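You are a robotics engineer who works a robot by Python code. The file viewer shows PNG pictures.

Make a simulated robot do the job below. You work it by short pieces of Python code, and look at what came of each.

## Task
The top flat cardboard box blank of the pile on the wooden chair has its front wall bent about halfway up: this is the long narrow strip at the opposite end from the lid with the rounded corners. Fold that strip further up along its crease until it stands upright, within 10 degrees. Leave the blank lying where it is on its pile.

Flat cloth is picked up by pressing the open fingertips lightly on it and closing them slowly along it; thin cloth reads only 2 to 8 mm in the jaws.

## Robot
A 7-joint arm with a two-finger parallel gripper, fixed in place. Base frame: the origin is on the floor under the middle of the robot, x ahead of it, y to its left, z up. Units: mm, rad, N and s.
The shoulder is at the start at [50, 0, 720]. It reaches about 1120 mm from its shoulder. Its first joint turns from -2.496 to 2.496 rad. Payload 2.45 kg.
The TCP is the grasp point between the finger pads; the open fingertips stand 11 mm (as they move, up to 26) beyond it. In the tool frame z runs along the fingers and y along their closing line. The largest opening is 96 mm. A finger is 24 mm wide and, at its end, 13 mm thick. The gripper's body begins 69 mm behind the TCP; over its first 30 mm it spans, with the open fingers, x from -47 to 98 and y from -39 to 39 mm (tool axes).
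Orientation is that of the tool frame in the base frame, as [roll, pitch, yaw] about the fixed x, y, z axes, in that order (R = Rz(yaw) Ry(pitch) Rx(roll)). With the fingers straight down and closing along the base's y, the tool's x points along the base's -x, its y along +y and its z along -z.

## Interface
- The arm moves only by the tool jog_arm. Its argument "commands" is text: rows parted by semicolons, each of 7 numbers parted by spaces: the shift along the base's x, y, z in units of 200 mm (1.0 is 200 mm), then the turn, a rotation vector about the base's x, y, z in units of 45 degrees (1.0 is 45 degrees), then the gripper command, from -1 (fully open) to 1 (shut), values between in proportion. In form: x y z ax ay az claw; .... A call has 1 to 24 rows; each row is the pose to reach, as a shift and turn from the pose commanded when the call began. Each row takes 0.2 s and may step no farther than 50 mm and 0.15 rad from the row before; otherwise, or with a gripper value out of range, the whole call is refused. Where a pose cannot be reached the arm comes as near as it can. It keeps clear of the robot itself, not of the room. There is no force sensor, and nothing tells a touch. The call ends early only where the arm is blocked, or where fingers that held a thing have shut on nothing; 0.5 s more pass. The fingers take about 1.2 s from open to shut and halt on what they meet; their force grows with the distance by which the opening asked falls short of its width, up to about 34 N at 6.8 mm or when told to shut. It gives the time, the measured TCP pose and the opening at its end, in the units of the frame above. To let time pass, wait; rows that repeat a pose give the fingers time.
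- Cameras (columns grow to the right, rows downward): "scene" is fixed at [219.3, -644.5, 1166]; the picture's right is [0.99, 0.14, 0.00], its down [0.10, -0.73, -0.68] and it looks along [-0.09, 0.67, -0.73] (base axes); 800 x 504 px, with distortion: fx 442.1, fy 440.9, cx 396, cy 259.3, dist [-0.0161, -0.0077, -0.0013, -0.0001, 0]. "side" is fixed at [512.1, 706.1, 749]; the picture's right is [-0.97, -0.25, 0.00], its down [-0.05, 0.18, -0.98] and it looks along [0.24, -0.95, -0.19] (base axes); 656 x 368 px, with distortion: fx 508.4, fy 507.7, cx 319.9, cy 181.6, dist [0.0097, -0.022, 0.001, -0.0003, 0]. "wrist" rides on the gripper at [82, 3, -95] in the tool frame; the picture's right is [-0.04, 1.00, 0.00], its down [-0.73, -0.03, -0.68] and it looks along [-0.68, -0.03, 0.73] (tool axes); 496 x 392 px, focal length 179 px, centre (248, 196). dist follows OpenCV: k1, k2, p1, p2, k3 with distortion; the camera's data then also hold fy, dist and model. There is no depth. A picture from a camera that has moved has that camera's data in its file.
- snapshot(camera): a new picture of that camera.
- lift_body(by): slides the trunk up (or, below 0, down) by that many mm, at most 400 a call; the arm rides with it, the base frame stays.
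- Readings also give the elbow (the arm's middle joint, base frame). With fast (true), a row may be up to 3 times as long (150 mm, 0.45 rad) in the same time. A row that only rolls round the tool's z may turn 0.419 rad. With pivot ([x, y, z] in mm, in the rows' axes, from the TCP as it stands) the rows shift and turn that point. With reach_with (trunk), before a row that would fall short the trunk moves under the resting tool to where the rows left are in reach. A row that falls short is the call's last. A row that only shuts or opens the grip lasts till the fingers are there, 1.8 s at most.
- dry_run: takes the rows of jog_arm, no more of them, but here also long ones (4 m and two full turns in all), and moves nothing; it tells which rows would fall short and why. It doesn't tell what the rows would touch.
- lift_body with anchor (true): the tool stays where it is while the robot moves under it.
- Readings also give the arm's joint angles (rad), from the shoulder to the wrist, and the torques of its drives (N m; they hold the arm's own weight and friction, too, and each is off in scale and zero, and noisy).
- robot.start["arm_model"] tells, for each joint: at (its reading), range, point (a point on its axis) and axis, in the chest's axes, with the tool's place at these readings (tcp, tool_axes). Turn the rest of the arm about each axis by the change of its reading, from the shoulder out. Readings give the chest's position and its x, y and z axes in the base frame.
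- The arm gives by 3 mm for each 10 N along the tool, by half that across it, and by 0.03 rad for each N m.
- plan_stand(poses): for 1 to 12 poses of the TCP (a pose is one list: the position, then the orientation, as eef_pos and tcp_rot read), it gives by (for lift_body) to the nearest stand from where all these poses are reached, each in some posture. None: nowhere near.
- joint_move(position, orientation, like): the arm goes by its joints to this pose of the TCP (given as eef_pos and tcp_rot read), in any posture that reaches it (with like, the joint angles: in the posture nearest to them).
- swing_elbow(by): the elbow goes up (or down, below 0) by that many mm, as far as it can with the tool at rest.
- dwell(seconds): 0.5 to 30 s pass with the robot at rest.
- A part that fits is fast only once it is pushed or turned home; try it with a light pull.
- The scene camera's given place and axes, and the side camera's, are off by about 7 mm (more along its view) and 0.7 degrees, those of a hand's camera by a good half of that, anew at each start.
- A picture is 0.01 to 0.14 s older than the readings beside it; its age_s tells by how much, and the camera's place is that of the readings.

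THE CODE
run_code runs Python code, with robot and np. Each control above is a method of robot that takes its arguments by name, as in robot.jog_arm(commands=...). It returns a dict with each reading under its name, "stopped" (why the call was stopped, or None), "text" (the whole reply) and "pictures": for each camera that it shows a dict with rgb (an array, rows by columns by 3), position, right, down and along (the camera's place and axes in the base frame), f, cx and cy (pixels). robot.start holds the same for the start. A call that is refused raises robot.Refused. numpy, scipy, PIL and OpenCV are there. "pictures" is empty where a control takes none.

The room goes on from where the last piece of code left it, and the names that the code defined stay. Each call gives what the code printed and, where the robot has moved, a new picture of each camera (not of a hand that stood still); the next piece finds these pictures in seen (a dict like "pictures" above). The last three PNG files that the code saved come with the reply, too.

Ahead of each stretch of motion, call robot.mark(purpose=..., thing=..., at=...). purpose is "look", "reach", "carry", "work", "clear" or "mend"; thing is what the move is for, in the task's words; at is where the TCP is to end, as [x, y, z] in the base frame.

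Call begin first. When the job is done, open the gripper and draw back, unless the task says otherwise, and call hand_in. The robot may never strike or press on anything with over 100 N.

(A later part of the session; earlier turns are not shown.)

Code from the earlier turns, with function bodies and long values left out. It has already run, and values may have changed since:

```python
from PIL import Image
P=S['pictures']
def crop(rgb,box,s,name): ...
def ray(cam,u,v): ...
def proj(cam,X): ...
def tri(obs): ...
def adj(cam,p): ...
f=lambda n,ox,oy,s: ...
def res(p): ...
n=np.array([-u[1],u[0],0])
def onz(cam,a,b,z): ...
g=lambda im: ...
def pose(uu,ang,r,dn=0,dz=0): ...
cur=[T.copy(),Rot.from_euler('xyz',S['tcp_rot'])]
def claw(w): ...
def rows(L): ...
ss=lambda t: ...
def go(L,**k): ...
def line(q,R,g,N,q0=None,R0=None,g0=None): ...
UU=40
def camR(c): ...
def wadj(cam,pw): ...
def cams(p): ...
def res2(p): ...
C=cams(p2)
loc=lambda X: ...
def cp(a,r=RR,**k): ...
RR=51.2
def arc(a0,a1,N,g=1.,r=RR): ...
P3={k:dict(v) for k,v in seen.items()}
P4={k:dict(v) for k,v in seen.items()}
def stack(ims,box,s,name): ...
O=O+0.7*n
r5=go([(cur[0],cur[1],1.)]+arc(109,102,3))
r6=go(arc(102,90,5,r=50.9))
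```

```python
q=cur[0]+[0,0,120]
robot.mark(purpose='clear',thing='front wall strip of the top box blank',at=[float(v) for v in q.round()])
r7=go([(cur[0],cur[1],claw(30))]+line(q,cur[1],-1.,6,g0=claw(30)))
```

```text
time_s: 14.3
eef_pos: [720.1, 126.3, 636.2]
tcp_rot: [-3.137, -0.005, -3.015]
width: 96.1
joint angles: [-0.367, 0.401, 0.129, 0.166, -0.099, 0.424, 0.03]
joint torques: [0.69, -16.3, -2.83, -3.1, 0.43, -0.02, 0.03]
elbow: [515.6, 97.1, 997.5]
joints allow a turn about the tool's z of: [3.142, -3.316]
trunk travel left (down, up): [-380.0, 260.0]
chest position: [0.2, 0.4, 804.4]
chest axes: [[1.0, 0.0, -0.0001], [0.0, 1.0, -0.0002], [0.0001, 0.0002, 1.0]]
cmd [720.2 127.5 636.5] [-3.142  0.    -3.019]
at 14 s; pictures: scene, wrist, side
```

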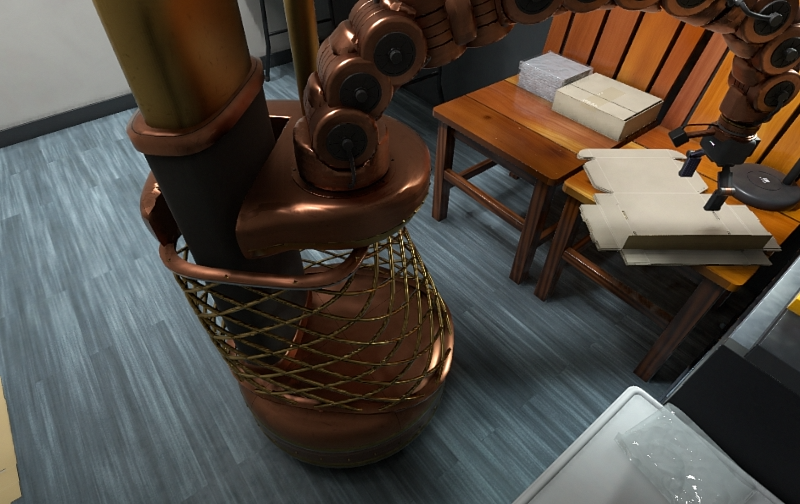

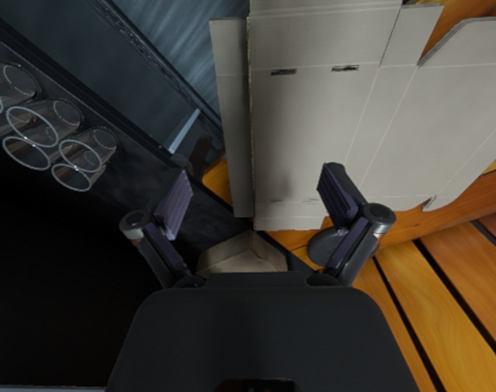

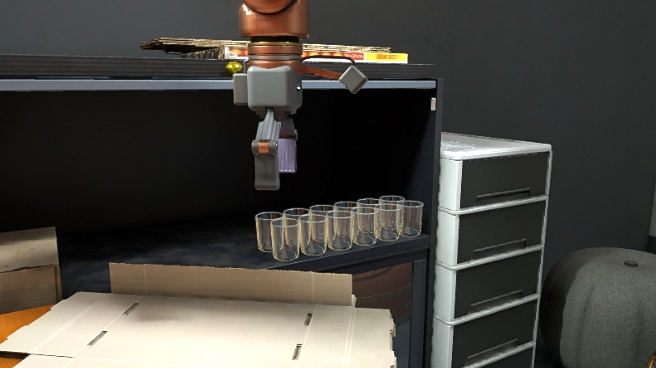

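```python
P7={k:dict(v) for k,v in seen.items()}
stack([P7['scene']['rgb'],P['scene']['rgb']],(570,140,790,275),5,'a.png')
stack([P7['side']['rgb'],P['side']['rgb']],(60,250,410,330),4,'b.png')
crop(P7['wrist']['rgb'],(200,0,320,240),5,'c.png')
for a in(80,90,100):
  for uu in(-49.8,268):
    X=pose(uu,a,41)[0]
    print(a,uu,((proj(C['scene'],X)[0]+.5-[570,140])*5).round(),((proj(C['side'],X)[0]+.5-[60,250])*4).round())
```

```text
80 -49.8 [300. 489.] [1166.   98.]
80 268 [1023.  496.] [206.  49.]
90 -49.8 [295. 476.] [1164.  105.]
90 268 [1015.  484.] [194.  55.]
100 -49.8 [289. 466.] [1163.  115.]
100 268 [1005.  474.] [182.  64.]
at 14 s; pictures: a.png, b.png, c.png
```

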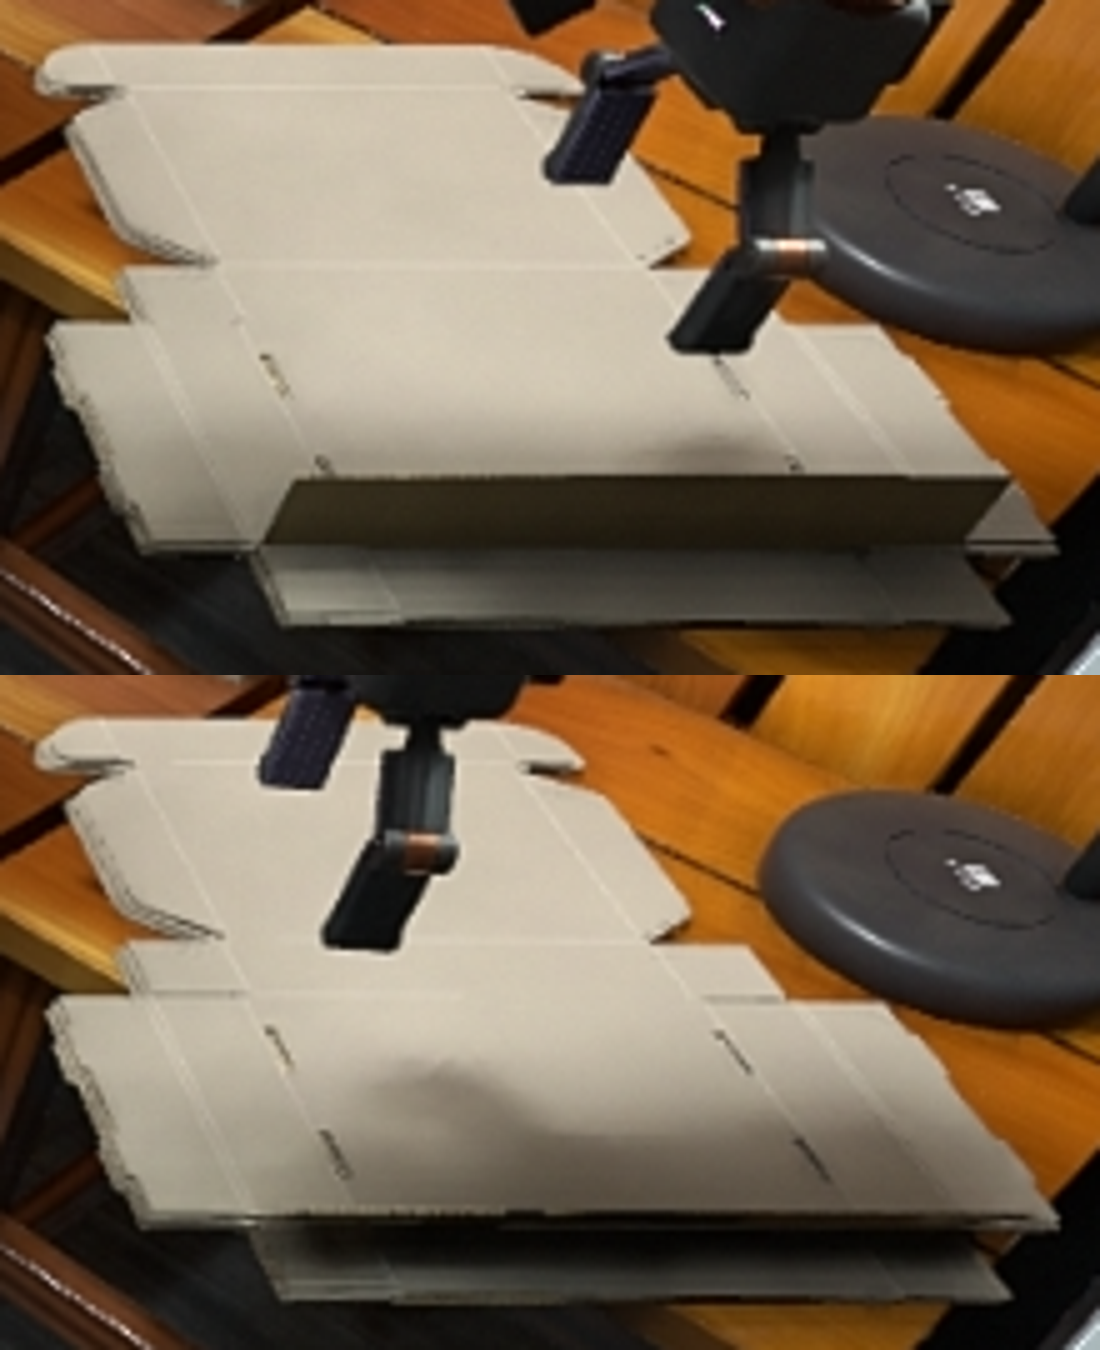

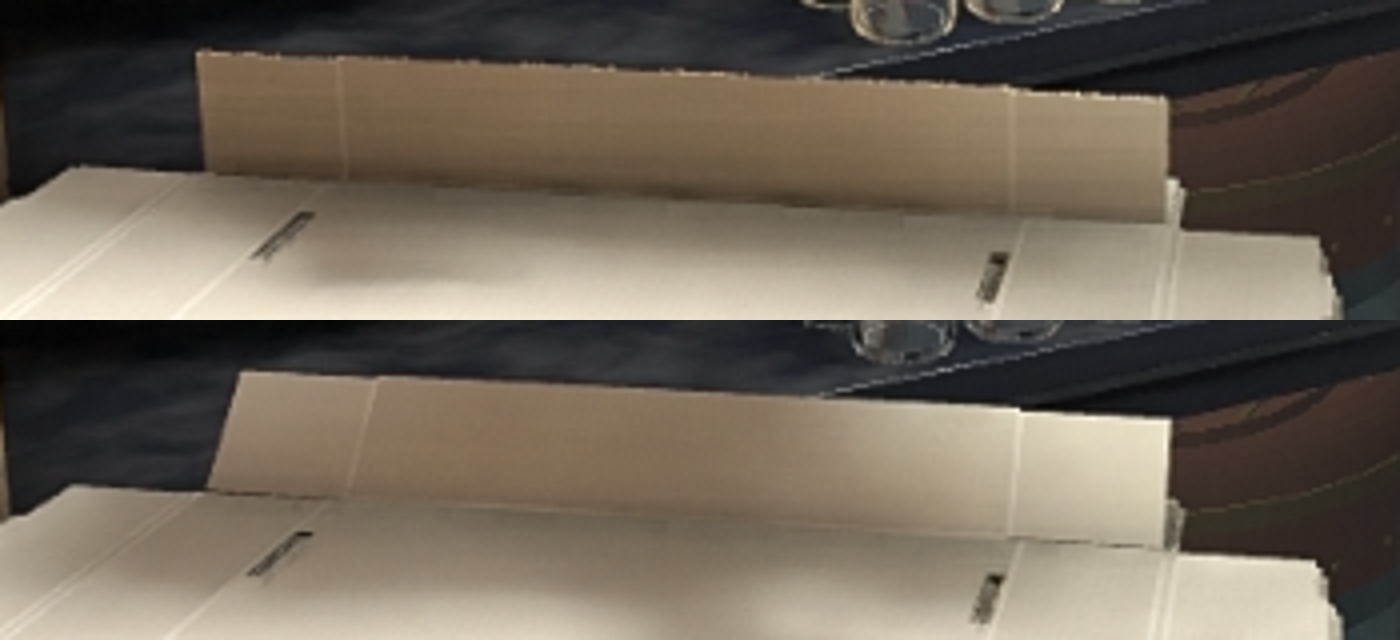

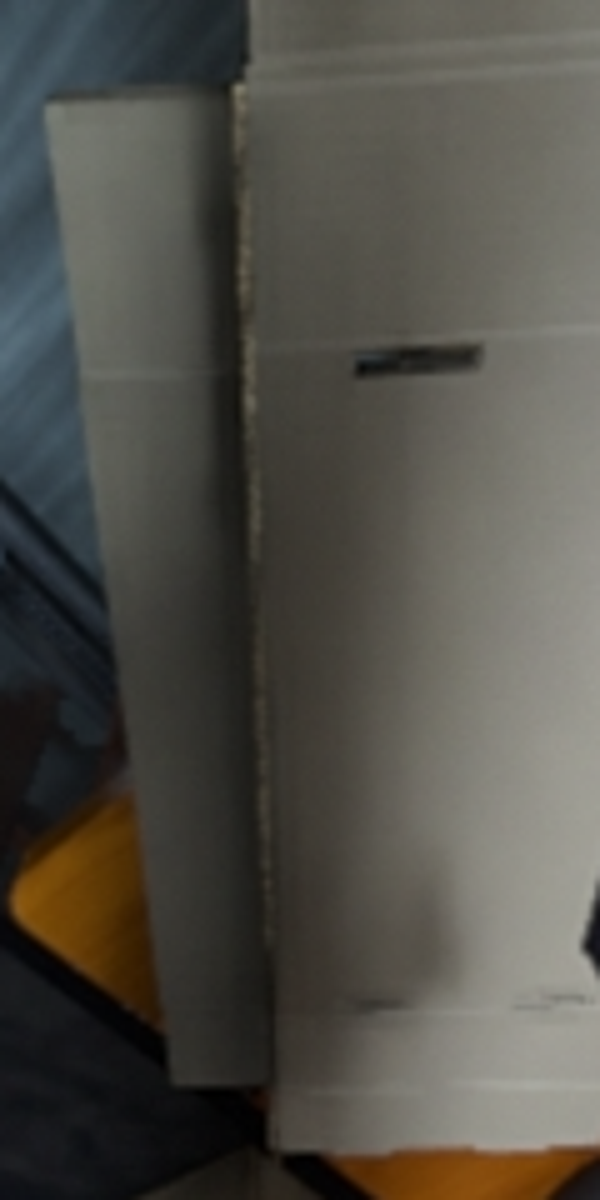

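Request:
hand_in()

```text
Handed in.
```

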